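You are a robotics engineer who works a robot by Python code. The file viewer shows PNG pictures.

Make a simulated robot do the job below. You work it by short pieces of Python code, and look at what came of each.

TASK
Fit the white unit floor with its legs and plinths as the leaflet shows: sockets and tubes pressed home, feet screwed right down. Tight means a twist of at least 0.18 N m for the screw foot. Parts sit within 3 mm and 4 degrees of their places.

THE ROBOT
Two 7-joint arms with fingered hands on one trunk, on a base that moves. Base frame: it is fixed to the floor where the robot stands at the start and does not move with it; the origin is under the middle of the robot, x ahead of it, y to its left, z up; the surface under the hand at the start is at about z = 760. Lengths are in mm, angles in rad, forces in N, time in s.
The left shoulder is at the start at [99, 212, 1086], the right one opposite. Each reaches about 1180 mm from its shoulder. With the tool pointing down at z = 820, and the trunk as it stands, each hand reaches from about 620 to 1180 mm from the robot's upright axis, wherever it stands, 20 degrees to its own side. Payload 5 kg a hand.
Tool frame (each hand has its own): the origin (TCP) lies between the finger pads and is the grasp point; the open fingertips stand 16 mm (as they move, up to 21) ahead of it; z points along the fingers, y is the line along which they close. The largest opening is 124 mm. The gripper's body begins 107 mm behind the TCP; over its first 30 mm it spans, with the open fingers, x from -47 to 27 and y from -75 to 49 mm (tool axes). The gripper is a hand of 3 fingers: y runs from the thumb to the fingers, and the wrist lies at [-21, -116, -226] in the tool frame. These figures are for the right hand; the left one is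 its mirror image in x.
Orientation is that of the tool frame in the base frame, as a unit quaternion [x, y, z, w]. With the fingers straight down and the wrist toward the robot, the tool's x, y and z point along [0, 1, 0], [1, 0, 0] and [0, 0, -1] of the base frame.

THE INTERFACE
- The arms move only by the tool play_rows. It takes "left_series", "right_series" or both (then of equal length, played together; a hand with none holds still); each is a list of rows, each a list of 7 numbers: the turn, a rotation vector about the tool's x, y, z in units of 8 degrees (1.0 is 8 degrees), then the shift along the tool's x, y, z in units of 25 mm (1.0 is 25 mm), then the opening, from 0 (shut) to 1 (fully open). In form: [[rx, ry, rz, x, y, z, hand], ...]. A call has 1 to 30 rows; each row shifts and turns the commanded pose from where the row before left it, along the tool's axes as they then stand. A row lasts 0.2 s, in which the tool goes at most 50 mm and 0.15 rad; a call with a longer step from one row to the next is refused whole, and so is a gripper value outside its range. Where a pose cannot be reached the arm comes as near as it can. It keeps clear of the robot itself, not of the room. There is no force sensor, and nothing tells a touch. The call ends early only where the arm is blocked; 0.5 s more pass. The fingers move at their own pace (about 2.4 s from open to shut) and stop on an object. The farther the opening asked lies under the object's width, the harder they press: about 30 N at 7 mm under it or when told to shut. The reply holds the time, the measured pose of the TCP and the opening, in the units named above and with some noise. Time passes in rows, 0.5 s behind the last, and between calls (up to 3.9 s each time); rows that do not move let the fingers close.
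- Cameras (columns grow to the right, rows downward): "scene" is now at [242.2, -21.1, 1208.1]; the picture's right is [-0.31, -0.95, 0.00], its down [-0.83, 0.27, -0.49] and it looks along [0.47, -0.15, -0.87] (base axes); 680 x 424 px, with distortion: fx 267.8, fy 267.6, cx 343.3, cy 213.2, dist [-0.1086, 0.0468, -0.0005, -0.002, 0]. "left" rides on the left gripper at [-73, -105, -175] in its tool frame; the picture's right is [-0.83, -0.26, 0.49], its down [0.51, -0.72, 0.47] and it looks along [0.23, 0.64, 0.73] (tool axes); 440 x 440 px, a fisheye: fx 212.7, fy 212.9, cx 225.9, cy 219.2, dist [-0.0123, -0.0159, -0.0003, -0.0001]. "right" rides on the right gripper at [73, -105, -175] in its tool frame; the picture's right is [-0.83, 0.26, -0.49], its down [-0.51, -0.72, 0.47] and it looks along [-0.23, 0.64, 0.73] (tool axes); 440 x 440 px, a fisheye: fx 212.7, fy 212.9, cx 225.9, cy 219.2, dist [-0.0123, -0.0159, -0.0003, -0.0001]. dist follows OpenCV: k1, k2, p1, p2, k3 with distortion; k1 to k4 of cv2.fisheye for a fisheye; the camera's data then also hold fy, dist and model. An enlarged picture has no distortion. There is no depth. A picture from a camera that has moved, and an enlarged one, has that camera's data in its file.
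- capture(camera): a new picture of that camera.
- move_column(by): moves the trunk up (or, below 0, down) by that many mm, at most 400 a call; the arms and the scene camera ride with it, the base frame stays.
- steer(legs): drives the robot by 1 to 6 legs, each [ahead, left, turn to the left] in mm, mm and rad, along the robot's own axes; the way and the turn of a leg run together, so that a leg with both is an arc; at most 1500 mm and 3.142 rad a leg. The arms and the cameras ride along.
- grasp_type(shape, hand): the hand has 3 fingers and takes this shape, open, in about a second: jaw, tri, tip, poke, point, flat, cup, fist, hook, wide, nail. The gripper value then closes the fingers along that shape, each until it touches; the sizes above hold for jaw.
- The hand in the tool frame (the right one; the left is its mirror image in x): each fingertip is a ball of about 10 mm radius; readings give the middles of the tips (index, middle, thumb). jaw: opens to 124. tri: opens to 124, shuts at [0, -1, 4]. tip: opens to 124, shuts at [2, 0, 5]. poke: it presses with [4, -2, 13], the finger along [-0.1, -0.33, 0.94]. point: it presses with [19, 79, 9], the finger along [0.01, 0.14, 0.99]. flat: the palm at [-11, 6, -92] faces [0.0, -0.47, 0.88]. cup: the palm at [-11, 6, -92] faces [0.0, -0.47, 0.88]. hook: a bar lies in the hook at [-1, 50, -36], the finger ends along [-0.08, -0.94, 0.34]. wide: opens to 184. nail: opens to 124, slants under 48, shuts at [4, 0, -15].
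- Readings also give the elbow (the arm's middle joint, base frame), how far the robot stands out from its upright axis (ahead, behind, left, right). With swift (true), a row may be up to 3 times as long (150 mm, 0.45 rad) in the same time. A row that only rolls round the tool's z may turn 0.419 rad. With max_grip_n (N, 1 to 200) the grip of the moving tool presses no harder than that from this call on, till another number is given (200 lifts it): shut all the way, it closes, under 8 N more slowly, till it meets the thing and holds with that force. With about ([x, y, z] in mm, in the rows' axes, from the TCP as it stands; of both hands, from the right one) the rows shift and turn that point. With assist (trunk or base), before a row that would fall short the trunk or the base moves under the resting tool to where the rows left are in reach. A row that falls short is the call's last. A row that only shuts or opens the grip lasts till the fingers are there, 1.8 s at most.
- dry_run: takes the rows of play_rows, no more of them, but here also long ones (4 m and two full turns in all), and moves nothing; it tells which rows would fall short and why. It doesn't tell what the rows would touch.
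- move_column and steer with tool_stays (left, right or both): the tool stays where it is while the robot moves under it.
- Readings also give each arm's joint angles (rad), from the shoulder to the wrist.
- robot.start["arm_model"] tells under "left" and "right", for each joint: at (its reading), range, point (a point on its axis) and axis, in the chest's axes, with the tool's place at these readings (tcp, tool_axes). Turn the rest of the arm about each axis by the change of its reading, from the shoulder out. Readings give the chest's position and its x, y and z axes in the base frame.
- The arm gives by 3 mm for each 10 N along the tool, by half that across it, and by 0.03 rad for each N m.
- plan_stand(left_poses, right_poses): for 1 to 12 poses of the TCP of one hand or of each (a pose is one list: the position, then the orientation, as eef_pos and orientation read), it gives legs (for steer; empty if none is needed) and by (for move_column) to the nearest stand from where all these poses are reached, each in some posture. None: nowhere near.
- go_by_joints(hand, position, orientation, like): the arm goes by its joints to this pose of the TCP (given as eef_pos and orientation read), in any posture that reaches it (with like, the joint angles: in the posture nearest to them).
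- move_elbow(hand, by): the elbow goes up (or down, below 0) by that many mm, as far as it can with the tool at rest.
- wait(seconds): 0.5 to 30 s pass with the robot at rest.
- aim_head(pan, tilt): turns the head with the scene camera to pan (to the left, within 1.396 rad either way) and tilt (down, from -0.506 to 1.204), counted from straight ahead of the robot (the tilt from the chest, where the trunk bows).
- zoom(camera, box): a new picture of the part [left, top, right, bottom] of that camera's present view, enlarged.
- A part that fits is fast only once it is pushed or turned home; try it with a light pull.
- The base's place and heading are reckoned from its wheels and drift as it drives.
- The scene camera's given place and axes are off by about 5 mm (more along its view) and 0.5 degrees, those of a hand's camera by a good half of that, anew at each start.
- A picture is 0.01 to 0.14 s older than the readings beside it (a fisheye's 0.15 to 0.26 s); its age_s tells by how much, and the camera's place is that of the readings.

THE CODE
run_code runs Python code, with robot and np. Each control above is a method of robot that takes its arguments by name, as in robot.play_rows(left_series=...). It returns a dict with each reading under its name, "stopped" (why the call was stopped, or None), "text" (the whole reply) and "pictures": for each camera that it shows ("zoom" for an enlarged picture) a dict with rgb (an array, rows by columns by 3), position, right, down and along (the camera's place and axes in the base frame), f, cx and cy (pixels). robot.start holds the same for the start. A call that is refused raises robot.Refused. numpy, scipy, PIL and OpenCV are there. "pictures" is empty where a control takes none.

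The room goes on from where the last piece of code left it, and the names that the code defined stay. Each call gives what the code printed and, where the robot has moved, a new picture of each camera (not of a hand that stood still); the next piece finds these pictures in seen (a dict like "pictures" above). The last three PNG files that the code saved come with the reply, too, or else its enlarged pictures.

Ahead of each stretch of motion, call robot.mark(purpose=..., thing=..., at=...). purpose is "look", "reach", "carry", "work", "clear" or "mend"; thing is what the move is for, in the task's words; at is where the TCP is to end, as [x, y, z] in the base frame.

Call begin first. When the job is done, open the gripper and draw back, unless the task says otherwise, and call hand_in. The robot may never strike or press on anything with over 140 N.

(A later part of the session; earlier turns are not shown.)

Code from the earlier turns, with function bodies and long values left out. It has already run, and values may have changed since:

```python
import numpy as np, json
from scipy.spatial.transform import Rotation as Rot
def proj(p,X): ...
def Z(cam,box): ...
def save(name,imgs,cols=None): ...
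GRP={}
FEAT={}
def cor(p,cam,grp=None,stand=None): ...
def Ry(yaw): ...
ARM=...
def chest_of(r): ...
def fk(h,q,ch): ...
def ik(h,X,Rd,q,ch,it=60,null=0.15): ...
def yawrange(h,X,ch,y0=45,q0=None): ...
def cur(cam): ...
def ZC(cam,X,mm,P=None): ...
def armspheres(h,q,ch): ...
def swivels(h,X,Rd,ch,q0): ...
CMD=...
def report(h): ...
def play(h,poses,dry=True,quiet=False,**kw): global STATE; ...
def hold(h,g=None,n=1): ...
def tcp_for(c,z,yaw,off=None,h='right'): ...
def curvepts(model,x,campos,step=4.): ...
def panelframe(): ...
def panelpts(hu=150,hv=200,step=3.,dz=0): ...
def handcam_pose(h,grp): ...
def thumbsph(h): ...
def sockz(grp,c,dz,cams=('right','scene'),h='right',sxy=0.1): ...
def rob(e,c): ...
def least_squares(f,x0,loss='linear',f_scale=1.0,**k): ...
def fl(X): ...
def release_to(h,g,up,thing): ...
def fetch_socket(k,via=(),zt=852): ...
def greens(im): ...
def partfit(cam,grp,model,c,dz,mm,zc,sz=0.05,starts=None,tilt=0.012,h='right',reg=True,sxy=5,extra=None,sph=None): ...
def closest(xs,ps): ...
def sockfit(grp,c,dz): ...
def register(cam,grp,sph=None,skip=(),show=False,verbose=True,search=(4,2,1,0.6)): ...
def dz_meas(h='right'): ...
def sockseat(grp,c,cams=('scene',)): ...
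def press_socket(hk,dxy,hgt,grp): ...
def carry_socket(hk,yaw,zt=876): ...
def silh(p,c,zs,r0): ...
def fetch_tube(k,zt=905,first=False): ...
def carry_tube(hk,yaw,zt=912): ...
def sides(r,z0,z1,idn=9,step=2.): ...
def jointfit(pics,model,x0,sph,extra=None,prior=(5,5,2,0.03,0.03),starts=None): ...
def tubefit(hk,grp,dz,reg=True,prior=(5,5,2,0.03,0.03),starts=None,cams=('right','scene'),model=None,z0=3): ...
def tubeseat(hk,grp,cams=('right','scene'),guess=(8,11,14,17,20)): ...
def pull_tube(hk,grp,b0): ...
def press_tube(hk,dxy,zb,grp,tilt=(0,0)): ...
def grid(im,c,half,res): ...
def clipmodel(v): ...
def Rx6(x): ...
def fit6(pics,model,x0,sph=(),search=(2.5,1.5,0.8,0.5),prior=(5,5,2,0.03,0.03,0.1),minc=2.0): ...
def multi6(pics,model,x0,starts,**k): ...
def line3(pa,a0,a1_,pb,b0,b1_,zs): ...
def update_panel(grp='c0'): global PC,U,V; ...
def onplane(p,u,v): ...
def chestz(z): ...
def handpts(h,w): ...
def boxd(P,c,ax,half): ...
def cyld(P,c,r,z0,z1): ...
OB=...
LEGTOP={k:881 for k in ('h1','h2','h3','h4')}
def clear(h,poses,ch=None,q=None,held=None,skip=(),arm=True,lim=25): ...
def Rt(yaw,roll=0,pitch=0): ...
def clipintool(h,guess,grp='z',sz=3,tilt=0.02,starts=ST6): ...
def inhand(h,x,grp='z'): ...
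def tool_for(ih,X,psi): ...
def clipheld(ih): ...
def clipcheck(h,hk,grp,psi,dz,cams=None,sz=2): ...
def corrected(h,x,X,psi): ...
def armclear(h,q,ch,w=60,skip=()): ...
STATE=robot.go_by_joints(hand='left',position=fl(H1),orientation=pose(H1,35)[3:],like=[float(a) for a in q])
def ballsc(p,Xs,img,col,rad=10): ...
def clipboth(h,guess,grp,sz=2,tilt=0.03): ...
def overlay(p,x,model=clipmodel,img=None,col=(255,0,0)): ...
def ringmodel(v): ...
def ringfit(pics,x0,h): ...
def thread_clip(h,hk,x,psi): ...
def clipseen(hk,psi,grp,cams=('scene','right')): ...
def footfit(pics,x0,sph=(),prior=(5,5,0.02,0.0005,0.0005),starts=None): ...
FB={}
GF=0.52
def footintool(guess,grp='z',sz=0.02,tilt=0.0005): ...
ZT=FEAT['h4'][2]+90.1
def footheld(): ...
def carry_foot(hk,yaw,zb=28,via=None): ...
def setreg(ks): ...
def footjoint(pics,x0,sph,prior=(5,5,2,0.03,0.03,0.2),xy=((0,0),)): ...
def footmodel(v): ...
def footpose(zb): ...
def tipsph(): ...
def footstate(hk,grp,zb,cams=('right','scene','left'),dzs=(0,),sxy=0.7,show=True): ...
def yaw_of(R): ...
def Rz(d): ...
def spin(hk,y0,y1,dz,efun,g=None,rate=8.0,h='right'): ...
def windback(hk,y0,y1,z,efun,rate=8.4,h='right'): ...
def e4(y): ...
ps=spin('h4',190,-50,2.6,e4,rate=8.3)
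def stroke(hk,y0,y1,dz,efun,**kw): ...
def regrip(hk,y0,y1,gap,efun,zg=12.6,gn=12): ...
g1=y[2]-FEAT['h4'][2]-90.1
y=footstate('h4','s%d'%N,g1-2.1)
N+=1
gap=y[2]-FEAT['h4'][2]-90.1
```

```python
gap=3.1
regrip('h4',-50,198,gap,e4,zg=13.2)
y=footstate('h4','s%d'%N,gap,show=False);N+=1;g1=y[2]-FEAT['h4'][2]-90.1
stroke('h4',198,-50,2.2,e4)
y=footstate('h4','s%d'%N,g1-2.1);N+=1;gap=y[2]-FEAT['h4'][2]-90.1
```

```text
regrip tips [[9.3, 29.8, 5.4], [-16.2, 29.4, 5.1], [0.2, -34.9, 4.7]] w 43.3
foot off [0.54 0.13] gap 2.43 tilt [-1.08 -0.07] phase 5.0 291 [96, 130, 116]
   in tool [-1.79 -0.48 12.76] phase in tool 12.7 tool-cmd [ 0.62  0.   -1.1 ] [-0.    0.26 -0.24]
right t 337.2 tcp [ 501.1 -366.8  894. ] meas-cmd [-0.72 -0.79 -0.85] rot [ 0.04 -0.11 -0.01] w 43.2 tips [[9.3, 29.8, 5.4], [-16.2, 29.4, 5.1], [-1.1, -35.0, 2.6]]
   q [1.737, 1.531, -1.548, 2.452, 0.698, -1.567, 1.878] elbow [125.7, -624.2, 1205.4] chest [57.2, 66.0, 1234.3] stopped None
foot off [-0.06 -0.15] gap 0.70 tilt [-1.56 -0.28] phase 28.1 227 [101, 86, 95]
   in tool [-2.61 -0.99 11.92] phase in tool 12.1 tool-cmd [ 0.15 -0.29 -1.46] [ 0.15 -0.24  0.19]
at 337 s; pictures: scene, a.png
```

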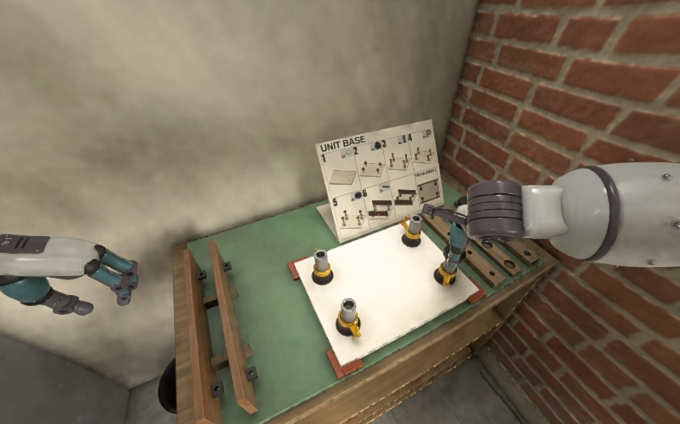

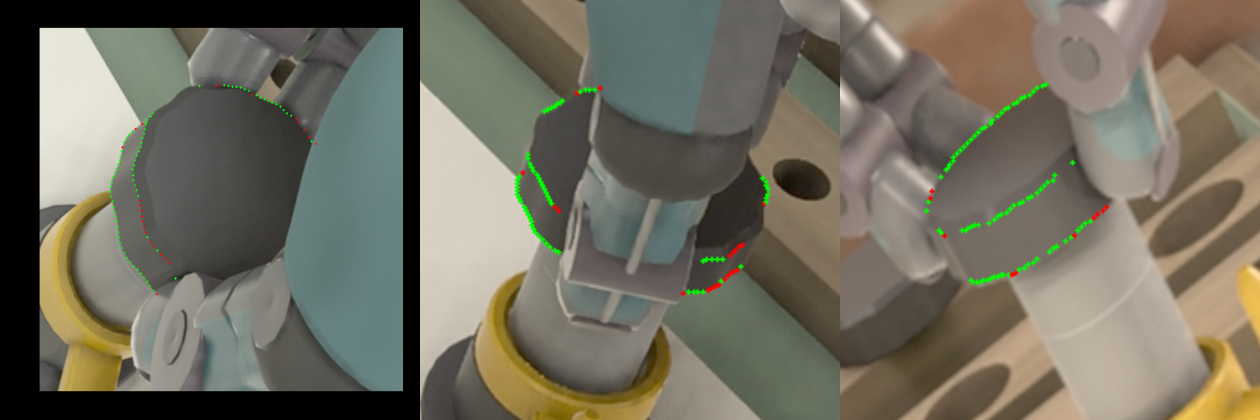

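```python
gap=0.6
regrip('h4',-50,198,gap,e4,zg=13.4)
y=footstate('h4','s%d'%N,gap,show=False);N+=1;ph0=np.degrees(y[5])%30
def lag(n=6):
    out=[]
    for i in range(n):
        r=robot.capture(camera='scene')
        if 'right_orientation' not in r: return None
        R=Rot.from_quat(r['right_orientation']).as_matrix();out.append(np.degrees(Rot.from_matrix(R@CMD['right'][1].T).as_rotvec()))
    return np.array(out)
print([k for k in STATE.keys()])
print([k for k in robot.capture(camera='scene').keys()])
report('right')
stroke('h4',198,148,0.3,e4);YAW=148
y=footstate('h4','s%d'%N,0.2);N+=1;print('expected phase',(ph0-50)%30)
```

```text
regrip tips [[8.8, 30.5, 5.2], [-15.4, 30.6, 4.8], [0.6, -35.1, 4.1]] w 42.0
foot off [ 0.11 -0.1 ] gap 0.63 tilt [-1.77  0.19] phase 28.6 334 [102, 137, 148]
   in tool [-2.08 -0.62 11.11] phase in tool 19.4 tool-cmd [ 0.06 -0.5  -2.26] [-0.16 -0.15 -0.06]
['stopped', 'text', 'clock', 'left_eef_pos', 'left_orientation', 'left_width', 'left_shape', 'left_fingertips', 'left_joint angles', 'left_elbow', 'right_eef_pos', 'right_orientation', 'right_width', 'right_shape', 'right_fingertips', 'right_joint angles', 'right_elbow', "right joints allow a turn about the tool's z of", 'trunk travel left (down, up)', 'robot x, y, heading', 'stands out', 'chest position', 'chest axes', 'head pan, tilt', 'pictures']
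['stopped', 'text', 'taken', 'pictures']
right t 346.7 tcp [ 498.4 -368.1  893.2] meas-cmd [-1.12  0.68 -1.55] rot [-0.04 -0.25 -0.02] w 42.0 tips [[8.8, 30.5, 5.2], [-15.4, 30.6, 4.8], [0.6, -35.1, 4.1]]
   q [1.868, 1.241, -1.566, 1.988, 1.724, -2.009, -2.651] elbow [259.4, -587.2, 1187.4] chest [56.7, 65.7, 1231.1] stopped None
right t 348.5 tcp [ 497.4 -367.2  892.9] meas-cmd [ 0.49  0.88 -1.55] rot [-0.36 -0.07  0.15] w 42.7 tips [[8.8, 30.5, 5.2], [-15.3, 30.1, 5.0], [0.6, -35.1, 4.1]]
   q [1.792, 1.34, -1.491, 1.874, 2.025, -1.723, -2.046] elbow [213.6, -602.6, 1191.6] chest [57.2, 66.8, 1236.9] stopped None
foot off [-0.58 -0.34] gap 1.01 tilt [-1.53 -0.  ] phase 10.8 255 [83, 95, 129]
   in tool [-2.33 -1.88 10.92] phase in tool 17.6 tool-cmd [-0.86 -0.26 -1.77] [-0.25  0.05  0.43]
expected phase 8.594673204433523
at 349 s; pictures: scene, right, a.png
```

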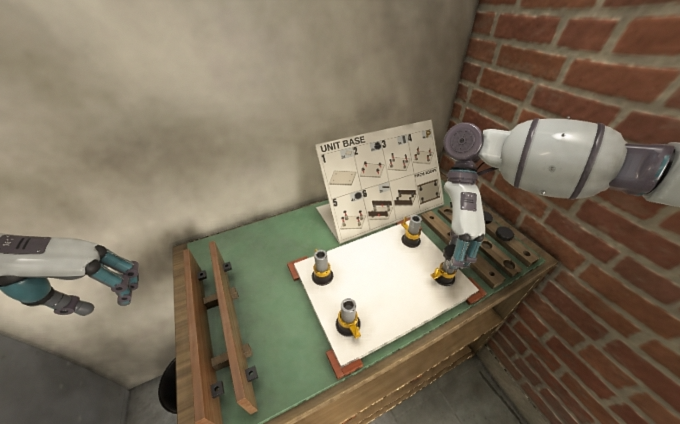

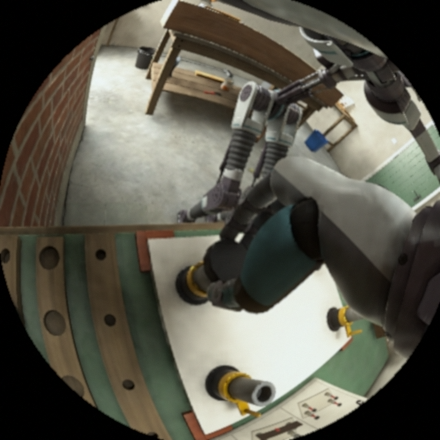

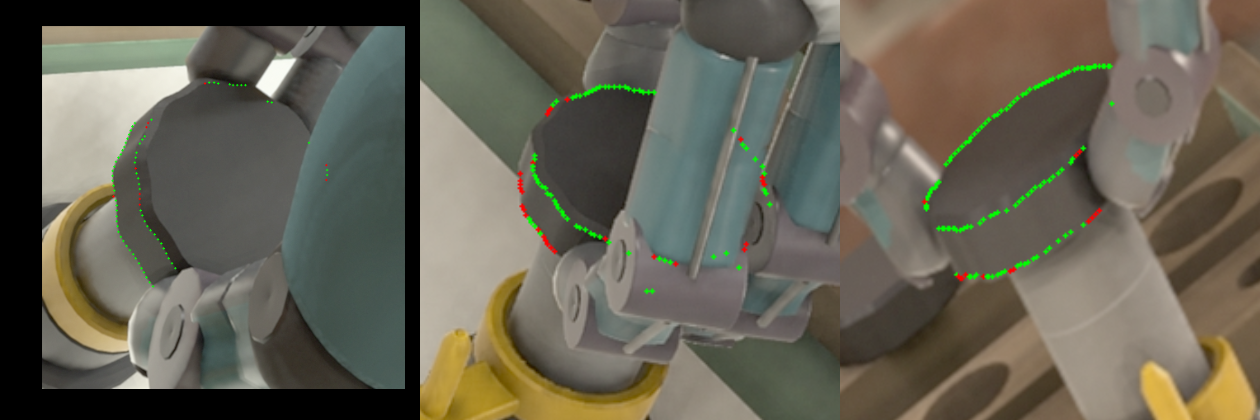

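```python
def tighten(hk,efun,ph,step=22,nmax=4,zb=0.2,dz=0.1):
    global YAW,N
    for k in range(nmax):
        stroke(hk,YAW,YAW-step,dz,efun);YAW-=step
        y=footstate(hk,'s%d'%N,zb);N+=1;p=np.degrees(y[5])%30
        moved=(ph-p+4)%30-4;print('yaw',YAW,'foot moved %.1f of'%moved,step);ph=p
        if moved<step-5: break
    return ph
ph=tighten('h4',e4,10.8,nmax=4)
```

```text
right t 349.7 tcp [ 495.5 -367.2  892.5] meas-cmd [-0.71  0.04 -1.85] rot [-0.14  0.07  0.11] w 43.0 tips [[8.8, 30.5, 5.2], [-15.3, 30.1, 5.0], [0.6, -35.1, 4.1]]
   q [1.754, 1.417, -1.461, 1.881, 2.101, -1.532, -1.798] elbow [179.1, -609.9, 1196.9] chest [56.9, 66.6, 1236.9] stopped None
foot off [-1.42 -0.58] gap 1.06 tilt [-1.16  0.45] phase 20.0 195 [79, 58, 90]
   in tool [-1.85 -2.08 10.08] phase in tool 16.6 tool-cmd [-0.89  0.22 -2.46] [-0.18  0.12  0.54]
yaw 126 foot moved 20.8 of 22
right t 351.0 tcp [ 494.9 -366.2  893.6] meas-cmd [-1.04  0.05 -0.65] rot [-0.23 -0.03  0.02] w 42.3 tips [[8.8, 30.5, 5.2], [-16.1, 29.7, 5.1], [1.2, -34.8, 3.8]]
   q [1.716, 1.511, -1.443, 1.934, 2.129, -1.302, -1.543] elbow [136.4, -617.9, 1207.1] chest [57.4, 66.7, 1236.9] stopped None
foot off [-1.37 -0.57] gap 0.63 tilt [-1.35 -1.02] phase 25.5 165 [41, 90, 72]
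   in tool [-3.11 -4.17  9.43] phase in tool 18.9 tool-cmd [-1.91  1.91 -3.45] [-0.11  0.08  0.4 ]
yaw 104 foot moved 24.5 of 22
right t 352.1 tcp [ 495.8 -364.9  893.7] meas-cmd [-0.33  0.38 -0.45] rot [-0.2   0.47  0.09] w 41.9 tips [[8.8, 30.5, 5.2], [-16.1, 29.7, 5.1], [1.2, -34.8, 3.8]]
   q [1.679, 1.602, -1.436, 2.009, 2.098, -1.061, -1.246] elbow [94.0, -623.2, 1223.3] chest [57.1, 66.8, 1236.9] stopped None
foot off [-1.87 -0.21] gap 0.95 tilt [-1.54 -1.1 ] phase 4.3 169 [39, 105, 67]
   in tool [-3.59 -2.78 10.77] phase in tool 18.7 tool-cmd [-1.74  1.26 -1.69] [-0.27  0.21  1.06]
yaw 82 foot moved 21.1 of 22
right t 353.2 tcp [ 496.8 -363.3  894.1] meas-cmd [0.   1.07 0.05] rot [-0.05  0.25 -0.02] w 41.9 tips [[8.8, 30.5, 5.2], [-16.1, 29.7, 5.1], [1.2, -34.8, 3.8]]
   q [1.676, 1.691, -1.452, 2.115, 1.955, -0.826, -0.85] elbow [60.6, -624.4, 1234.6] chest [58.0, 67.2, 1232.1] stopped None
foot off [-1.47  0.59] gap 0.92 tilt [-1.09 -1.5 ] phase 11.8 218 [93, 123, 52]
   in tool [-2.14 -0.43 11.4 ] phase in tool 18.8 tool-cmd [-0.48 -0.65 -0.99] [-0.05 -0.01  0.61]
yaw 60 foot moved 22.5 of 22
at 353 s; pictures: scene, right, a.png
```

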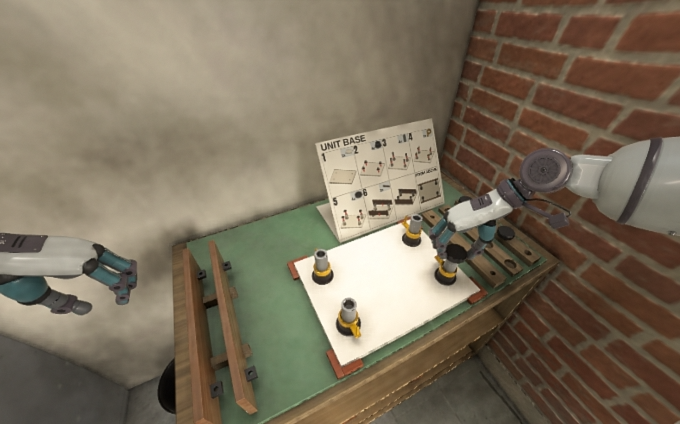

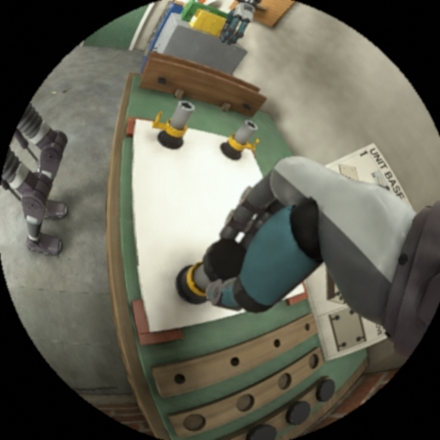

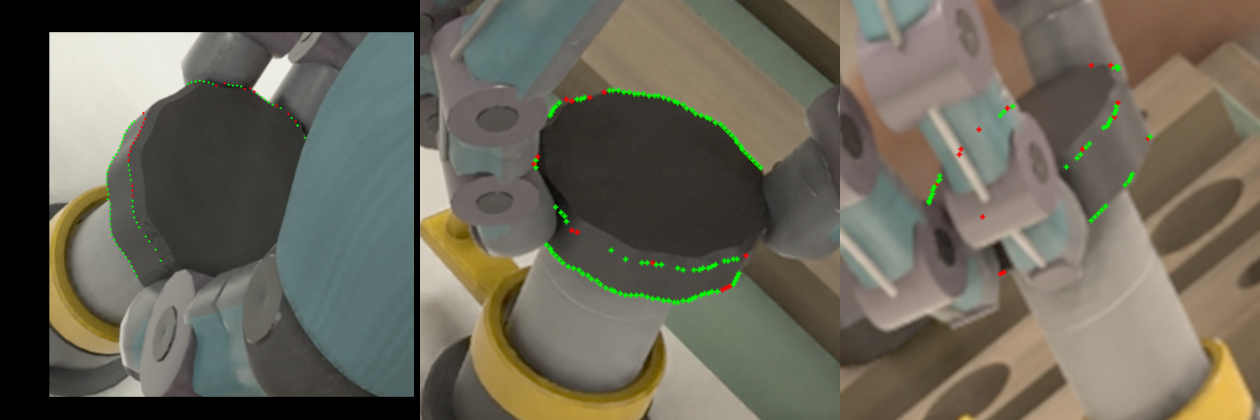

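```python
c=FEAT['h4']
ims=[cor(ZC('scene',c+[0,0,45],170),'scene')['rgb'],cor(ZC('right',c+[0,0,45],170),'right')['rgb']]
u,v=proj(cor(cur('left'),'left'),c+[0,0,45]);ims.append(Z('left',[u-28,v-28,u+28,v+28])['rgb'])
print([i.shape for i in ims])
import cv2
def sq(im,s=460):
    h,w=im.shape[:2];m=min(h,w);return cv2.resize(im[(h-m)//2:(h+m)//2,(w-m)//2:(w+m)//2],(s,s),interpolation=cv2.INTER_CUBIC)
save('a.png',[sq(i) for i in ims],3)
p=Z('scene',[310,115,450,245]);save('b.png',[p['rgb']],1)
```

```text
[(423, 680, 3), (440, 440, 3), (440, 440, 3)]
at 353 s; pictures: a.png, b.png
```

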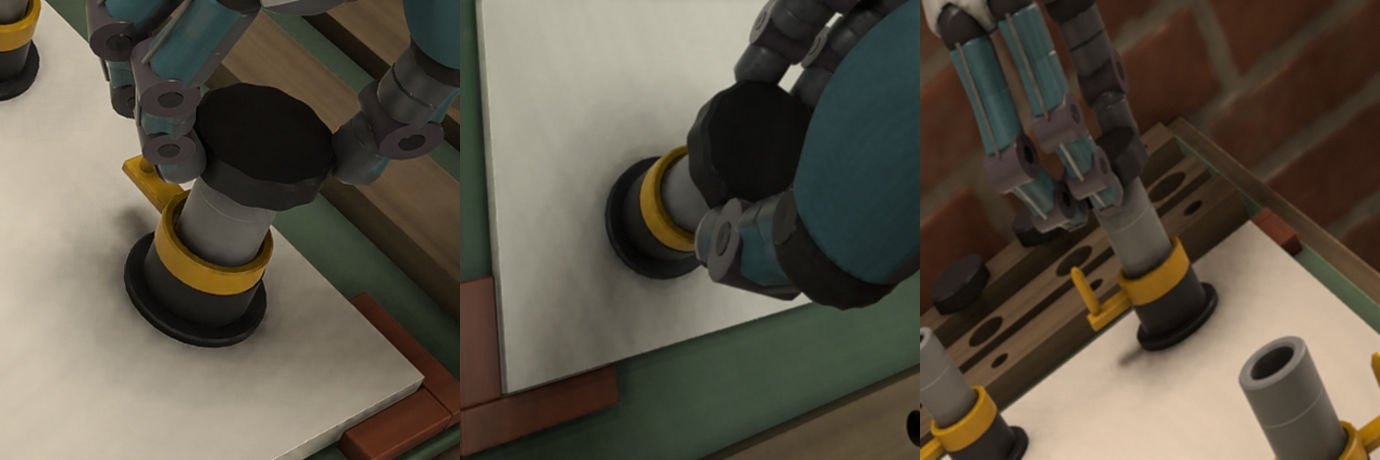

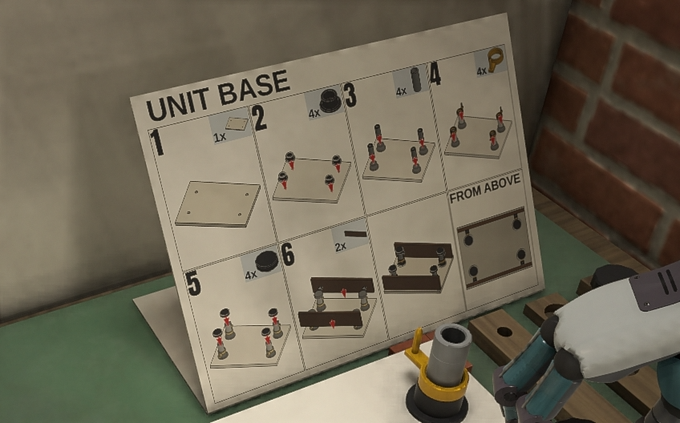

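```python
def clipangle(hk,psis,grp,cams=('scene','left','right'),show=True):
    c=FEAT[hk];pics=[];setreg([k for k in ('h1','h2','h3','h4') if k!=hk and LEGTOP[k]<885]);pm=np.radians(np.mean(psis));d=np.array([np.cos(pm),np.sin(pm),0]);m=c+[0,0,42]+18*d
    for cam in cams:
        try: register(cam,grp,verbose=False)
        except Exception: GRP[cam,grp]=np.zeros(6)
        p=cor(cur(cam),cam,grp);u,v=proj(p,m);dist=np.linalg.norm(p['position']-m)
        if cam!='scene' and np.hypot(u-226,v-219)>195: continue
        r=max(16,213*50/dist)
        pics.append(cor(ZC(cam,m,70) if cam=='scene' else Z(cam,[u-r,v-r,u+r,v+r]),cam,grp))
    sph=[(c+[0,0,z],16.5) for z in range(50,84,6)]+([(c+[0,0,97],24)] if LEGTOP[hk]>885 or FOOTON.get(hk) else [])+list(tipsph())
    x,info,ims,n=multi6(pics,clipmodel,np.r_[c+[0,0,28],0,0,0],[(0,0,0,0,0,np.radians(a)) for a in psis],prior=(0.6,0.6,0.3,0.003,0.003,0.1),sph=sph)
    print(hk,'clip off',x[:3]-c,'psi %.2f'%np.degrees(x[5]),n,[sum(v[0] for v in i.values()) for i in info])
    if show: save('b.png',[sq(im,420) for im in ims],3)
    return np.degrees(x[5])
FOOTON={'h4':True}
a0=clipangle('h4',np.arange(0,50,4.),'c1')
for cam in ('scene','left','right'): register(cam,'c1')
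print({k:v for k,v in GRP.items() if k[0]=='scene'}.values().__len__())
for k in list(GRP)[-70:]:
    if k[0]=='scene': print(k,GRP[k][:3],np.degrees(GRP[k][3:]))
```

```text
h4 clip off [ 0.27  0.21 27.13] psi 0.46 242 [125, 131, 68]
reg scene [-0.18  0.05  0.26] [-0.   -0.02 -0.06] n 399 inl 0.92 {0: (88, -0.02), 1: (33, -0.0), 2: (98, -0.01), 3: (74, 0.04), 4: (36, -0.2), 5: (34, -0.18), 6: (36, -0.07)}
reg left [-0.72 -2.51  0.52] [-0.16  0.25 -0.05] n 396 inl 0.86 {0: (88, 0.02), 1: (52, -0.14), 2: (99, -0.01), 3: (71, -0.07), 4: (23, -0.45), 5: (27, -0.15), 6: (36, 0.54)}
reg right [ 0.63  2.13 -0.39] [ 0.29 -0.1  -0.5 ] n 319 inl 0.95 {0: (22, -0.03), 1: (31, 0.03), 2: (95, 0.01), 3: (41, 0.01), 4: (22, -0.1), 5: (34, 0.03), 22: (74, -0.09)}
78
('scene', 'k11') [-0.07 -0.03  0.49] [-0.01 -0.01 -0.01]
('scene', 'k12') [-0.03 -0.35  0.3 ] [-0.03 -0.02 -0.03]
('scene', 'f0') [-0.04 -0.35  0.3 ] [-0.03 -0.02 -0.03]
('scene', 'f1') [-0.18  0.06  0.39] [-0.01 -0.01 -0.06]
('scene', 'f2') [-0.22  0.04  0.36] [-0.01 -0.01 -0.06]
('scene', 'f3') [-0.23 -0.01  0.37] [-0.01 -0.01 -0.06]
('scene', 'f4') [-0.2   0.09  0.38] [-0.01 -0.02 -0.06]
('scene', 's1') [-0.2   0.09  0.38] [-0.01 -0.02 -0.06]
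('scene', 's2') [-0.26  0.02  0.36] [-0.01 -0.01 -0.06]
('scene', 's3') [-0.25  0.08  0.38] [-0.01 -0.02 -0.06]
('scene', 's4') [-0.25  0.07  0.35] [-0.   -0.02 -0.05]
('scene', 's6') [-0.25  0.05  0.33] [-0.01 -0.02 -0.06]
('scene', 's7') [-0.29  0.04  0.39] [-0.01 -0.01 -0.06]
('scene', 's8') [-0.3   0.03  0.42] [-0.01 -0.02 -0.06]
('scene', 's9') [-0.3   0.14  0.51] [-0.01 -0.02 -0.06]
('scene', 's10') [-0.31  0.05  0.35] [-0.   -0.02 -0.05]
('scene', 's11') [-0.27  0.07  0.51] [-0.01 -0.02 -0.07]
('scene', 's12') [-0.22  0.08  0.41] [-0.01 -0.02 -0.06]
('scene', 's13') [-0.23  0.05  0.33] [-0.01 -0.02 -0.05]
('scene', 's14') [-0.17  0.07  0.28] [-0.01 -0.02 -0.05]
('scene', 's15') [-0.25  0.03  0.4 ] [-0.01 -0.02 -0.05]
('scene', 's16') [-0.24  0.02  0.3 ] [-0.01 -0.02 -0.06]
('scene', 's17') [-0.19  0.05  0.26] [-0.   -0.02 -0.06]
at 353 s; pictures: b.png
```

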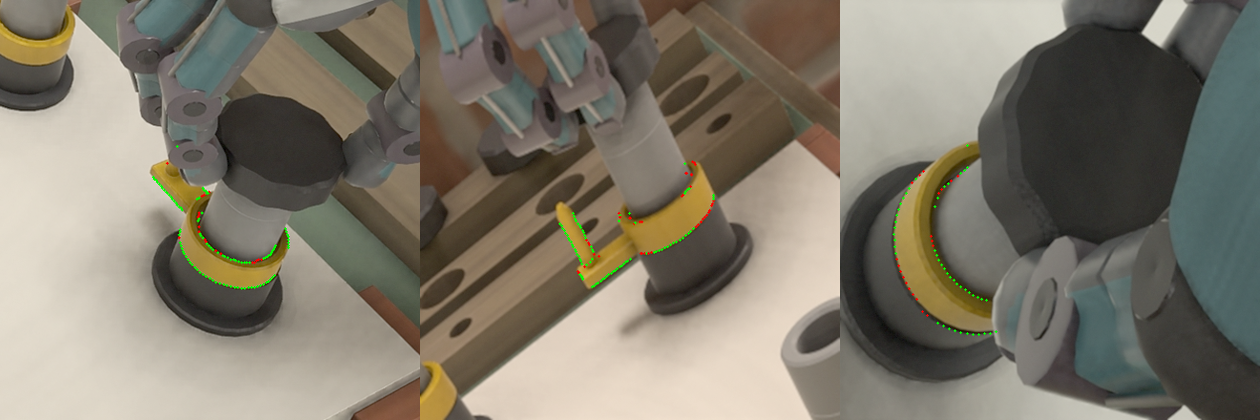

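```python
def step_test(hk,step,gn,efun,aprev):
    global YAW,N
    ps=hold('right',0.0,3)+spin(hk,YAW,YAW-step,0,efun,rate=6)
    robot.mark(purpose='work',thing='screw foot',at=fl(ps[-1][0]))
    play('right',ps,max_grip_n=gn);YAW-=step
    y=footstate(hk,'s%d'%N,0.8);a=clipangle(hk,aprev-np.arange(-2,step+4,4.),'s%d'%N);N+=1
    print('clip turned %.1f of'%(aprev-a),step);return a
a1=step_test('h4',20,6.5,e4,a0)
```

```text
right t 355.2 tcp [ 497.7 -362.7  893.5] meas-cmd [-0.01  1.07 -0.55] rot [-0.11  0.3   0.1 ] w 43.3 tips [[9.9, 30.5, 5.2], [-16.1, 29.7, 5.1], [0.1, -35.9, 4.4]]
   q [1.749, 1.742, -1.553, 2.213, 1.635, -0.682, -0.323] elbow [31.5, -623.1, 1241.8] chest [57.1, 66.8, 1235.4] stopped None
foot off [-1.53  0.88] gap 1.20 tilt [-1.81 -1.03] phase 21.7 288 [102, 147, 103]
   in tool [-2.64 -0.97 10.96] phase in tool 18.8 tool-cmd [-0.79  0.26 -1.15] [-0.1  -0.06  0.53]
h4 clip off [ 0.24  0.81 28.15] psi -16.14 227 [108, 106, 64]
clip turned 16.6 of 20
at 355 s; pictures: scene, right, a.png, b.png
```

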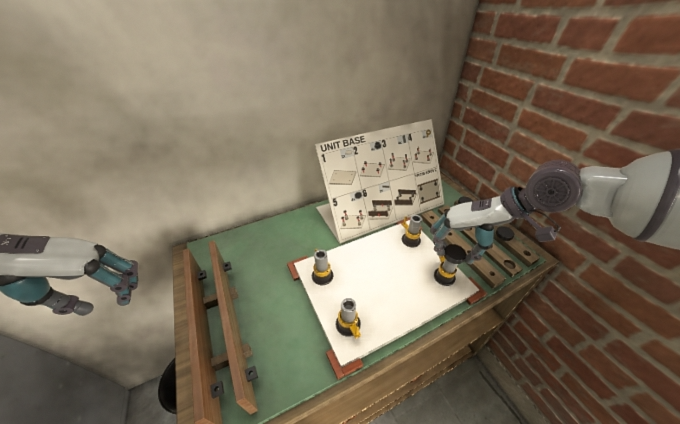

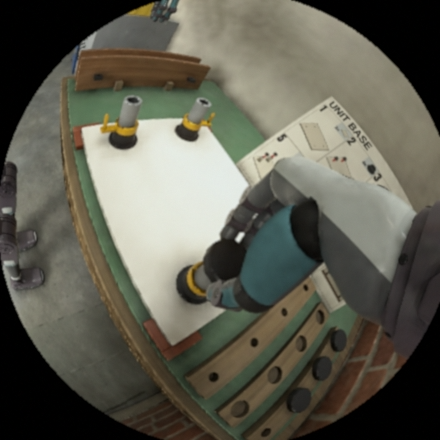

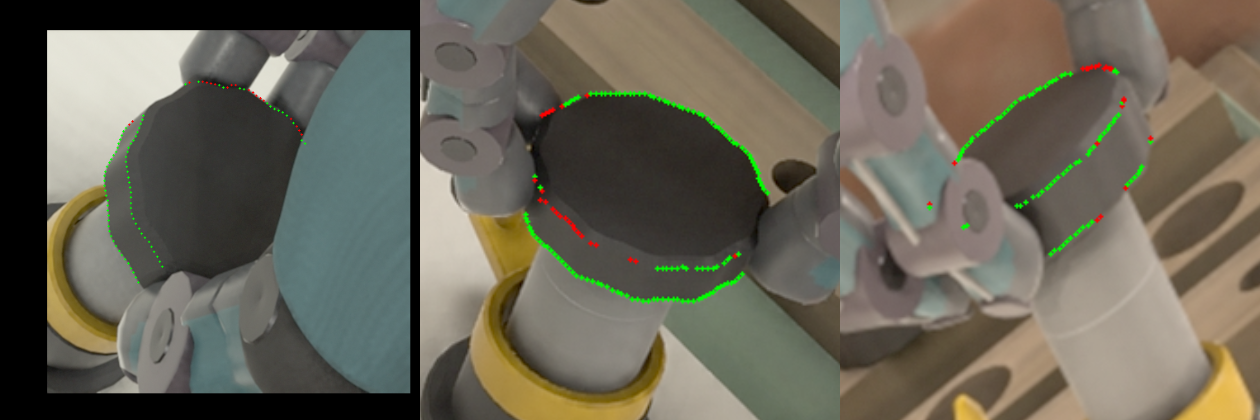

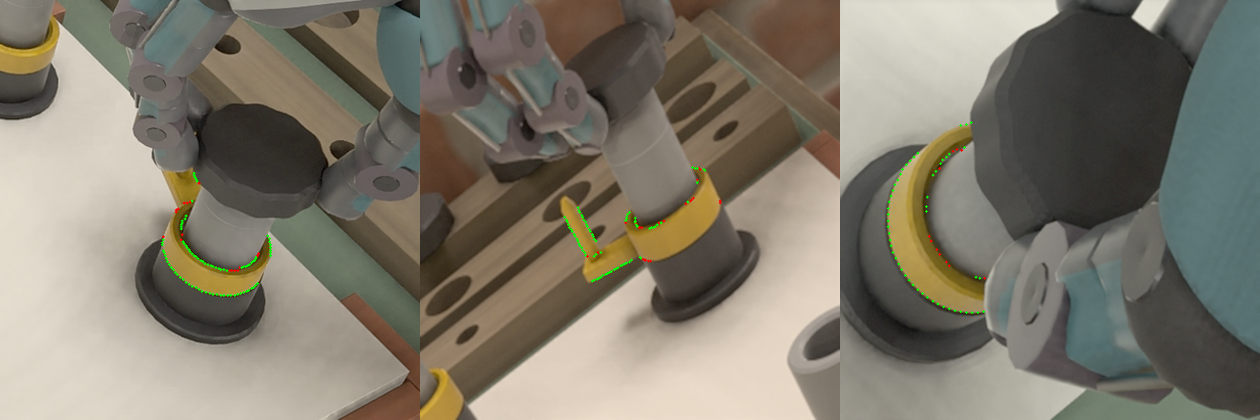

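```python
a2=step_test('h4',20,3.0,e4,a1)
```

```text
right t 357.1 tcp [ 498.2 -363.3  894. ] meas-cmd [-0.57  0.33 -0.05] rot [-0.32 -0.06  0.36] w 44.5 tips [[9.9, 30.5, 5.2], [-14.8, 30.7, 4.9], [0.1, -35.9, 4.4]]
   q [1.723, 1.766, -1.55, 2.311, 1.192, -0.675, 0.339] elbow [21.9, -621.1, 1244.5] chest [57.2, 67.0, 1235.4] stopped None
foot off [-1.16  0.21] gap 0.98 tilt [-1.7  -0.62] phase 3.3 267 [45, 153, 113]
   in tool [-5.22 -0.68 14.1 ] phase in tool 17.7 tool-cmd [-1.65  1.97  1.76] [-0.24  0.31  1.07]
h4 clip off [ 0.21  0.54 28.21] psi -33.30 200 [105, 101, 69]
clip turned 17.2 of 20
at 357 s; pictures: scene, right, a.png, b.png
```

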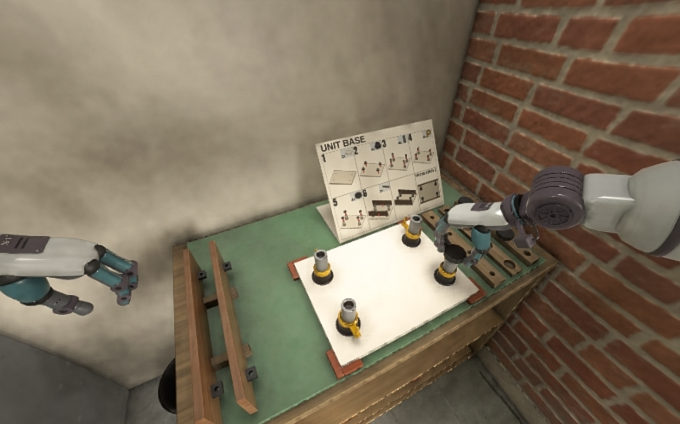

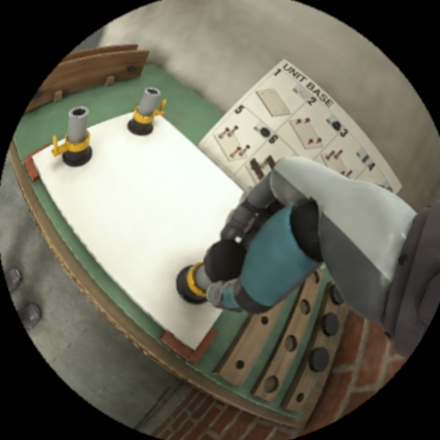

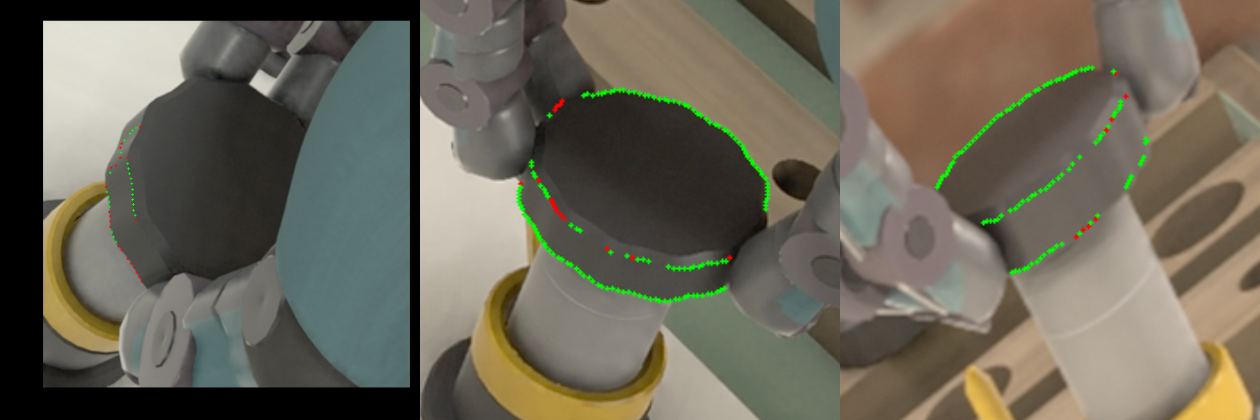

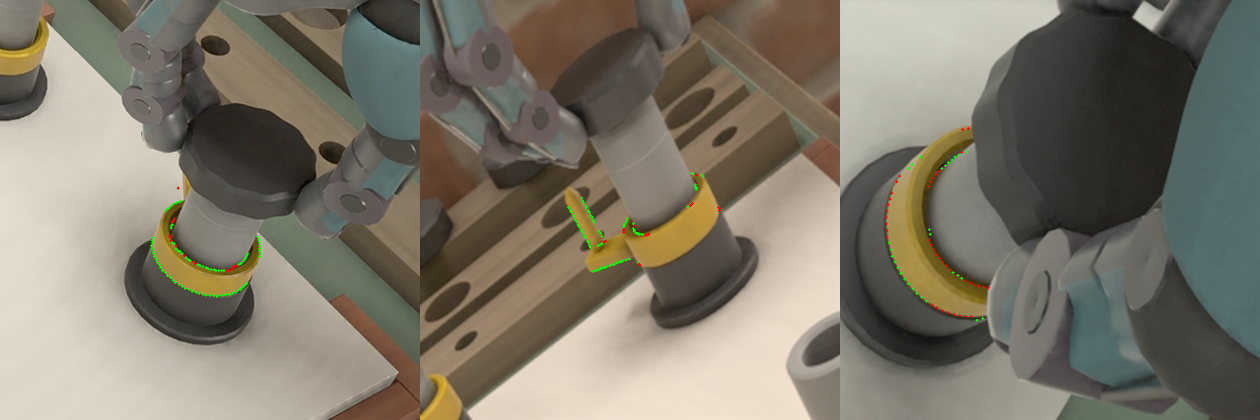

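```python
def Rside(az,p,roll=0):
    a,p=np.radians([az,p]);z=np.array([np.cos(p)*np.cos(a),np.cos(p)*np.sin(a),-np.sin(p)]);y=np.array([-np.sin(a),np.cos(a),0]);R=np.stack([np.cross(y,z),y,z],1)
    return R@Rot.from_rotvec([0,0,np.radians(roll)]).as_matrix()
ch=chest_of(STATE);qL=np.array(STATE['left_joint angles'])
LEGTOP['h4']=895
for hk,azs in [('h4',(-65,-50,-35)),('h3',(-55,-40)),('h1',(-55,-40,-20)),('h2',(-25,-10,4))]:
    for az in azs:
        for p in (25,35):
            X=np.r_[FEAT[hk][:2],853];R=Rside(az,p)
            qs=swivels('left',X,R,ch,[1.0,0.3,-0.9,1.7,0,0,0]);best=None
            el=[fk('left',q,ch)[2][3] for q in qs];ms=[np.minimum(q-ARM['left']['lo'],ARM['left']['hi']-q).min() for q in qs];j=int(np.argmax(ms));e=np.linalg.norm(fk('left',qs[j],ch)[0]-X)
            L,r=handpts('left',50);P=X+L@R.T;cl={k:round(float((f(P)-r).min())) for k,f in OB.items() if k!=hk}
            print(hk,az,p,'err %.1f'%e,'q',qs[j],'m %.2f'%ms[j],'elbow',el[j].round(),'z range',round(min(x[2] for x in el)),round(max(x[2] for x in el)),{k:v for k,v in cl.items() if v<40})
```

```text
h4 -65 25 err 0.0 q [ 1.14 -0.07 -1.56  1.81 -0.5  -1.42  2.54] m 0.33 elbow [361. 209. 847.] z range 767 954 {}
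h4 -65 35 err 0.0 q [ 1.22 -0.11 -1.56  1.81 -0.31 -1.56  2.43] m 0.29 elbow [388. 189. 873.] z range 776 1019 {}
h4 -50 25 err 0.0 q [ 1.07 -0.19 -1.56  1.7  -0.64 -1.65  2.61] m 0.21 elbow [327. 152. 838.] z range 779 930 {}
h4 -50 35 err 0.0 q [ 1.19 -0.23 -1.59  1.7  -0.4  -1.8   2.56] m 0.17 elbow [369. 135. 875.] z range 792 975 {}
h4 -35 25 err 0.0 q [ 0.63 -0.38 -1.27  1.54  1.98  1.53 -0.69] m 0.02 elbow [142.  68. 800.] z range 800 800 {}
h4 -35 35 err 18.6 q [ 0.66 -0.4  -1.25  1.55  2.09  1.64 -0.85] m 0.00 elbow [156.  60. 807.] z range 807 807 {}
h3 -55 25 err 0.0 q [ 1.26 -0.11 -1.46  1.57 -0.42 -1.37  2.63] m 0.30 elbow [405. 193. 889.] z range 796 966 {'h4': 31}
h3 -55 35 err 0.0 q [ 1.43 -0.13 -1.56  1.57 -0.14 -1.5   2.61] m 0.27 elbow [454. 182. 949.] z range 818 1035 {'h4': 31}
h3 -40 25 err 0.0 q [ 1.31 -0.23 -1.54  1.45 -0.42 -1.65  2.79] m 0.17 elbow [408. 136. 912.] z range 830 934 {'h4': -5}
h3 -40 35 err 0.0 q [ 1.44 -0.25 -1.59  1.44 -0.14 -1.74  2.77] m 0.15 elbow [444. 125. 961.] z range 850 986 {'h4': 3}
h1 -55 25 err 0.0 q [ 1.13  0.5  -1.35  2.14 -0.41 -1.29  2.57] m 0.37 elbow [341. 477. 880.] z range 746 979 {}
h1 -55 35 err 0.0 q [ 1.42  0.49 -1.58  2.16 -0.16 -1.48  2.63] m 0.36 elbow [426. 471. 962.] z range 748 1048 {}
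h1 -40 25 err 0.0 q [ 0.97  0.33 -1.24  2.09 -0.6  -1.53  2.51] m 0.42 elbow [299. 402. 820.] z range 747 936 {'h2': 10}
h1 -40 35 err 0.0 q [ 0.88  0.23 -1.08  2.11 -0.53 -1.59  2.22] m 0.41 elbow [270. 359. 795.] z range 750 982 {'h2': 21}
h1 -20 25 err 0.0 q [ 0.69  0.01 -1.    1.95 -1.01 -1.6   2.38] m 0.41 elbow [186. 255. 760.] z range 754 808 {'h2': -15}
h1 -20 35 err 0.0 q [ 0.65 -0.08 -0.91  1.97 -0.96 -1.65  2.15] m 0.32 elbow [172. 212. 761.] z range 760 785 {'h2': 9}
h2 -25 25 err 0.0 q [ 0.49  0.08 -1.18  2.15  1.96  1.64 -0.79] m 0.36 elbow [ 86. 282. 746.] z range 746 825 {}
h2 -25 35 err 0.0 q [ 0.42 -0.03 -1.09  2.18 -1.15 -1.66  2.12] m 0.34 elbow [ 55. 234. 749.] z range 747 812 {}
h2 -10 25 err 0.0 q [ 0.41 -0.09 -1.12  2.01  1.74  1.73 -0.74] m 0.27 elbow [ 51. 201. 753.] z range 750 800 {}
h2 -10 35 err 0.0 q [ 0.34 -0.19 -1.04  2.04  1.77  1.73 -0.93] m 0.21 elbow [ 23. 157. 765.] z range 758 791 {}
h2 4 25 err 0.0 q [ 0.35 -0.26 -1.04  1.87  1.57  1.81 -0.66] m 0.15 elbow [ 30. 128. 773.] z range 765 784 {}
h2 4 35 err 0.0 q [ 0.29 -0.35 -0.97  1.91  1.58  1.79 -0.82] m 0.05 elbow [  6.  87. 791.] z range 791 791 {}
at 357 s; pictures: none, as the robot has not moved
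```

```python
def armclear(h,q,ch,skip=()):
    C,rr,_=armspheres(h,q,ch);C=C[:10];rr=rr[:10];o={k:float((f(C)-rr).min()) for k,f in OB.items() if k not in skip};k=min(o,key=o.get);return o[k],k
def sideopts(hk,az,p,ch,z=852,mmin=0.15):
    X=np.r_[FEAT[hk][:2],z];R=Rside(az,p);qs=swivels('left',X,R,ch,[1.4,0.3,-1.5,1.7,0,-1.2,2.4]);out=[]
    for q in qs:
        m=np.minimum(q-ARM['left']['lo'],ARM['left']['hi']-q).min();e=np.linalg.norm(fk('left',q,ch)[0]-X)
        if m>mmin and e<2: out.append((fk('left',q,ch)[2][3],q,m,armclear('left',q,ch)))
    if not out: return None
    out.sort(key=lambda o:o[0][2]);return out
for dx,cz in [(0,1235),(0,1370),(-150,1235),(-150,1370)]:
    c2=chestz(cz);c2=(c2[0]+[dx,0,0],c2[1]);print('--- base dx',dx,'chest',c2[0])
    for hk,azs in [('h4',(-70,-85)),('h3',(-55,-70)),('h1',(-55,-70)),('h2',(-115,-25))]:
        for az in azs:
            o=sideopts(hk,az,30,c2)
            if o is None: print(hk,az,None);continue
            ok=[x for x in o if x[3][0]>15]
            print(hk,az,'elbow z',round(o[0][0][2]),'..',round(o[-1][0][2]),'top',o[-1][0].round(),'clear %.0f %s'%o[-1][3],'ok from',round(ok[0][0][2]) if ok else None,'n ok',len(ok),'/',len(o))
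```

```text
--- base dx 0 chest [  42.89   66.5  1235.  ]
h4 -70 elbow z 771 .. 995 top [474. 200. 995.] clear 22 h2 ok from 771 n ok 3 / 13
h4 -85 elbow z 768 .. 1028 top [ 496.  243. 1028.] clear 29 h2 ok from 768 n ok 3 / 15
h3 -55 elbow z 822 .. 994 top [470. 186. 994.] clear -3 h2 ok from None n ok 0 / 9
h3 -70 elbow z 803 .. 1042 top [ 501.  230. 1042.] clear 19 h2 ok from 1042 n ok 1 / 12
h1 -55 elbow z 749 .. 982 top [422. 477. 982.] clear -1 plB ok from 752 n ok 2 / 17
h1 -70 elbow z 749 .. 1036 top [ 429.  521. 1036.] clear 26 plB ok from 1011 n ok 2 / 20
h2 -115 elbow z 748 .. 1133 top [ 439.  559. 1133.] clear 15 plA ok from 971 n ok 15 / 32
h2 -25 elbow z 748 .. 802 top [-109.  134.  802.] clear 142 table ok from 748 n ok 9 / 9
--- base dx 0 chest [   3.95   66.5  1370.  ]
h4 -70 elbow z 905 .. 1043 top [ 373.  216. 1043.] clear 46 plA ok from 905 n ok 12 / 12
h4 -85 elbow z 903 .. 1078 top [ 406.  249. 1078.] clear 57 plA ok from 903 n ok 11 / 16
h3 -55 elbow z 953 .. 1037 top [ 356.  173. 1037.] clear 26 h2 ok from 953 n ok 7 / 7
h3 -70 elbow z 937 .. 1080 top [ 403.  216. 1080.] clear 30 h2 ok from 937 n ok 5 / 11
h1 -55 elbow z 886 .. 1040 top [ 325.  460. 1040.] clear 25 plB ok from 886 n ok 8 / 17
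h1 -70 elbow z 887 .. 1095 top [ 356.  494. 1095.] clear 37 plA ok from 895 n ok 7 / 22
h2 -115 elbow z 886 .. 1142 top [ 356.  542. 1142.] clear 15 plA ok from 983 n ok 24 / 36
h2 -25 elbow z 886 .. 931 top [214. 346. 931.] clear 54 plB ok from 886 n ok 12 / 12
--- base dx -150 chest [-107.11   66.5  1235.  ]
h4 -70 elbow z 807 .. 1017 top [ 339.  224. 1017.] clear 36 plA ok from 807 n ok 8 / 11
h4 -85 elbow z 803 .. 1059 top [ 360.  256. 1059.] clear 49 plA ok from 803 n ok 6 / 14
h3 -55 elbow z 895 .. 1042 top [ 340.  168. 1042.] clear 33 h2 ok from 895 n ok 8 / 8
h3 -70 elbow z 870 .. 1072 top [ 360.  209. 1072.] clear 32 h2 ok from 1020 n ok 3 / 11
h1 -55 elbow z 771 .. 1025 top [ 307.  459. 1025.] clear 22 plB ok from 771 n ok 5 / 17
h1 -70 elbow z 775 .. 1092 top [ 322.  487. 1092.] clear 38 plA ok from 1018 n ok 4 / 21
h2 -115 elbow z 1132 .. 1247 top [ 352.  465. 1247.] clear 15 plA ok from 1132 n ok 21 / 21
h2 -25 elbow z 758 .. 822 top [165. 323. 822.] clear 42 table ok from 758 n ok 9 / 9
--- base dx -150 chest [-146.05   66.5  1370.  ]
h4 -70 elbow z 945 .. 1085 top [ 255.  203. 1085.] clear 96 plA ok from 945 n ok 10 / 10
h4 -85 elbow z 943 .. 1104 top [ 273.  231. 1104.] clear 78 h2 ok from 943 n ok 14 / 14
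h3 -55 None
h3 -70 elbow z 1039 .. 1115 top [ 262.  152. 1115.] clear 45 h2 ok from 1039 n ok 7 / 7
h1 -55 elbow z 910 .. 1074 top [ 228.  417. 1074.] clear 41 plA ok from 910 n ok 16 / 16
h1 -70 elbow z 915 .. 1117 top [ 249.  445. 1117.] clear 39 plA ok from 915 n ok 11 / 21
h2 -115 elbow z 1136 .. 1279 top [ 324.  417. 1279.] clear 15 plA ok from 1136 n ok 18 / 18
h2 -25 elbow z 894 .. 968 top [136. 334. 968.] clear 110 plB ok from 894 n ok 11 / 11
at 357 s; pictures: none, as the robot has not moved
```

```python
print(chestz(1235),ch)
qR=np.array(STATE['right_joint angles'])
for cz in (1235,1300,1340,1370):
    c2=chestz(cz);c2=(c2[0]+[14*(1375-cz)/140,0,0],c2[1]);print('--- chest',c2[0])
    print({hk:yawrange('right',np.r_[FEAT[hk][:2],900],c2,q0=qR) for hk in ('h1','h2','h3','h4')})
    print({k:(lambda o:(round(o[1],1),round(o[2],2)))(ik('right',tcp_for(FB[k],808.5,2),Ry(2),qR,c2,it=150,null=0.4)) for k in ('f1','f2','f3')})
    for hk,az,p in [('h4',-70,30),('h3',-55,30),('h3',-62,30),('h1',-55,30),('h1',-48,30),('h2',-25,30),('h2',-15,30)]:
        o=sideopts(hk,az,p,c2)
        print('   ',hk,az,None if o is None else [(round(x[0][2]),round(x[3][0])) for x in o[::2]])
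```

```text
(array([  42.89,   66.5 , 1235.  ]), array([[ 0.91,  0.  ,  0.41],
       [ 0.  ,  1.  ,  0.  ],
       [-0.41,  0.  ,  0.91]])) (array([  57.2,   67. , 1235.4]), array([[ 0.88, -0.  ,  0.47],
       [ 0.  ,  1.  ,  0.  ],
       [-0.47, -0.  ,  0.88]]))
--- chest [  56.89   66.5  1235.  ]
{'h1': [-85, 240], 'h2': None, 'h3': [-125, 205], 'h4': [-85, 220]}
{'f1': (np.float64(0.0), np.float64(1.15)), 'f2': (np.float64(0.0), np.float64(0.96)), 'f3': (np.float64(0.0), np.float64(0.82))}
    h4 -70 [(769, 31), (773, 6), (792, -32), (824, -48), (869, -100), (923, -45), (985, 16)]
    h3 -55 [(817, -36), (844, -58), (883, -78), (931, -35), (986, -8)]
    h3 -62 [(805, -44), (828, -44), (864, -88), (910, -58), (965, -10)]
    h1 -55 [(748, -1), (750, -10), (756, -19), (766, -35), (793, -48), (830, -68), (873, -54), (922, -31), (974, -6)]
    h1 -48 [(748, 11), (751, 24), (758, 37), (768, 45), (784, -50), (819, -65), (861, -69), (909, -44), (962, -16)]
    h2 -25 [(747, 87), (750, 62), (755, 36), (773, 142), (808, 142)]
    h2 -15 [(750, 87), (758, 124), (781, 140)]
--- chest [  31.64   66.5  1300.  ]
{'h1': [-90, 235], 'h2': [25, 265], 'h3': [-125, 200], 'h4': [-115, 215]}
{'f1': (np.float64(0.0), np.float64(1.19)), 'f2': (np.float64(0.0), np.float64(1.09)), 'f3': (np.float64(0.0), np.float64(0.93))}
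    h4 -70 [(833, 67), (835, 46), (851, 14), (879, -7), (919, -40), (968, -1)]
    h3 -55 [(879, 7), (902, -14), (936, -25), (979, -3)]
    h3 -62 [(868, 3), (887, -3), (917, -34), (958, -11), (1006, 4)]
    h1 -55 [(814, 18), (816, 8), (822, -1), (829, -10), (840, -17), (868, -30), (904, -37), (946, -21), (992, 2)]
    h1 -48 [(815, 40), (817, 52), (823, 56), (832, 56), (847, -15), (878, -36), (916, -39), (960, -19)]
    h2 -25 [(814, 125), (817, 139), (823, 142), (833, 44), (846, 142)]
    h2 -15 [(815, 107), (818, 84), (828, 140), (852, 140)]
--- chest [  16.1   66.5 1340. ]
{'h1': [-90, 235], 'h2': [-70, 265], 'h3': [-125, 200], 'h4': [-115, 215]}
{'f1': (np.float64(0.0), np.float64(1.07)), 'f2': (np.float64(0.0), np.float64(1.18)), 'f3': (np.float64(0.0), np.float64(1.01))}
    h4 -70 [(873, 87), (875, 72), (889, 44), (915, 19), (952, 1), (997, 16)]
    h3 -55 [(920, 34), (941, 19), (972, 11), (1011, 15)]
    h3 -62 [(909, 26), (925, 10), (953, 2), (990, 4), (1034, 15)]
    h1 -55 [(855, 28), (857, 19), (862, 10), (869, 3), (878, -3), (904, -11), (937, -17), (976, -6), (1019, 15)]
    h1 -48 [(856, 48), (859, 56), (864, 56), (872, 56), (885, -1), (914, -15), (950, -19), (991, -4)]
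    h2 -25 [(855, 138), (857, 142), (862, 142), (870, 142), (881, 142), (896, 142)]
    h2 -15 [(857, 120), (859, 101), (865, 82), (875, 140)]
--- chest [   4.45   66.5  1370.  ]
{'h1': [-95, 230], 'h2': [-40, 260], 'h3': [-130, 195], 'h4': [-115, 215]}
{'f1': (np.float64(0.0), np.float64(0.98)), 'f2': (np.float64(0.0), np.float64(1.22)), 'f3': (np.float64(0.0), np.float64(1.08))}
    h4 -70 [(905, 103), (906, 113), (919, 67), (942, 35), (977, 18), (1019, 30)]
    h3 -55 [(952, 43), (971, 29), (1000, 23), (1036, 26)]
    h3 -62 [(942, 35), (956, 21), (981, 13), (1015, 14), (1056, 23)]
    h1 -55 [(886, 35), (888, 27), (892, 20), (898, 13), (907, 8), (931, 1), (962, -3), (998, 5), (1039, 25)]
    h1 -48 [(887, 44), (890, 34), (895, 56), (902, 56), (914, 9), (941, 0), (975, -4), (1014, 9)]
    h2 -25 [(886, 142), (888, 133), (892, 117), (899, 142), (909, 142), (922, 142)]
    h2 -15 [(887, 140), (889, 140), (895, 140), (903, 140)]
at 357 s; pictures: none, as the robot has not moved
```

```python
robot.mark(purpose='reach',thing='tube (the left hand holds it while the foot is tightened)',at=fl(np.r_[FEAT['h4'][:2],852]))
play('right',hold('right',0.56,1),dry=False,quiet=True,max_grip_n=200)
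r=robot.grasp_type(shape='tip',hand='left');STATE=r
print(r['left_fingertips'],r['left_width'],r['left_shape'])
r=robot.move_column(by=135,tool_stays='right');STATE=r
print(r['text'])
```

```text
[[-0.1, 70.3, 3.0], [13.0, -4.8, -51.7], [-0.2, -71.2, 1.9]] 111.8 tip
clock: 362.2
left_eef_pos: [590.9, 345.5, 1109.1]
left_orientation: [0.999, 0.037, -0.001, -0.002]
left_width: 111.9
left_shape: tip
left_fingertips: [[-0.2, 71.0, 3.2], [12.2, -3.2, -57.5], [-0.6, -72.0, 1.9]]
left_joint angles: [1.239, 1.114, -1.037, 1.819, 1.887, -1.293, -0.894]
left_elbow: [231.4, 697.9, 1279.8]
right_eef_pos: [498.8, -363.8, 891.6]
right_orientation: [0.576, 0.818, -0.002, 0.001]
right_width: 69.0
right_shape: jaw
right_fingertips: [[8.8, 43.8, 5.3], [-14.8, 44.4, 4.8], [0.6, -46.2, 3.7]]
right_joint angles: [1.449, 1.504, -1.895, 2.053, 0.857, -0.471, 0.586]
right_elbow: [72.5, -618.1, 1344.6]
trunk travel left (down, up): [-555.0, 8.0]
robot x, y, heading: [0.4, 65.9, -0.001]
stands out: [663.0, 260.0, 718.0, 767.0]
chest position: [-9.6, 66.6, 1375.6]
chest axes: [[0.9888, 0.0006, -0.1491], [-0.0006, 1.0, 0.0], [0.1491, 0.0001, 0.9888]]
head pan, tilt: [-0.379, 0.721]
at 362 s; pictures: scene, right, left
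```

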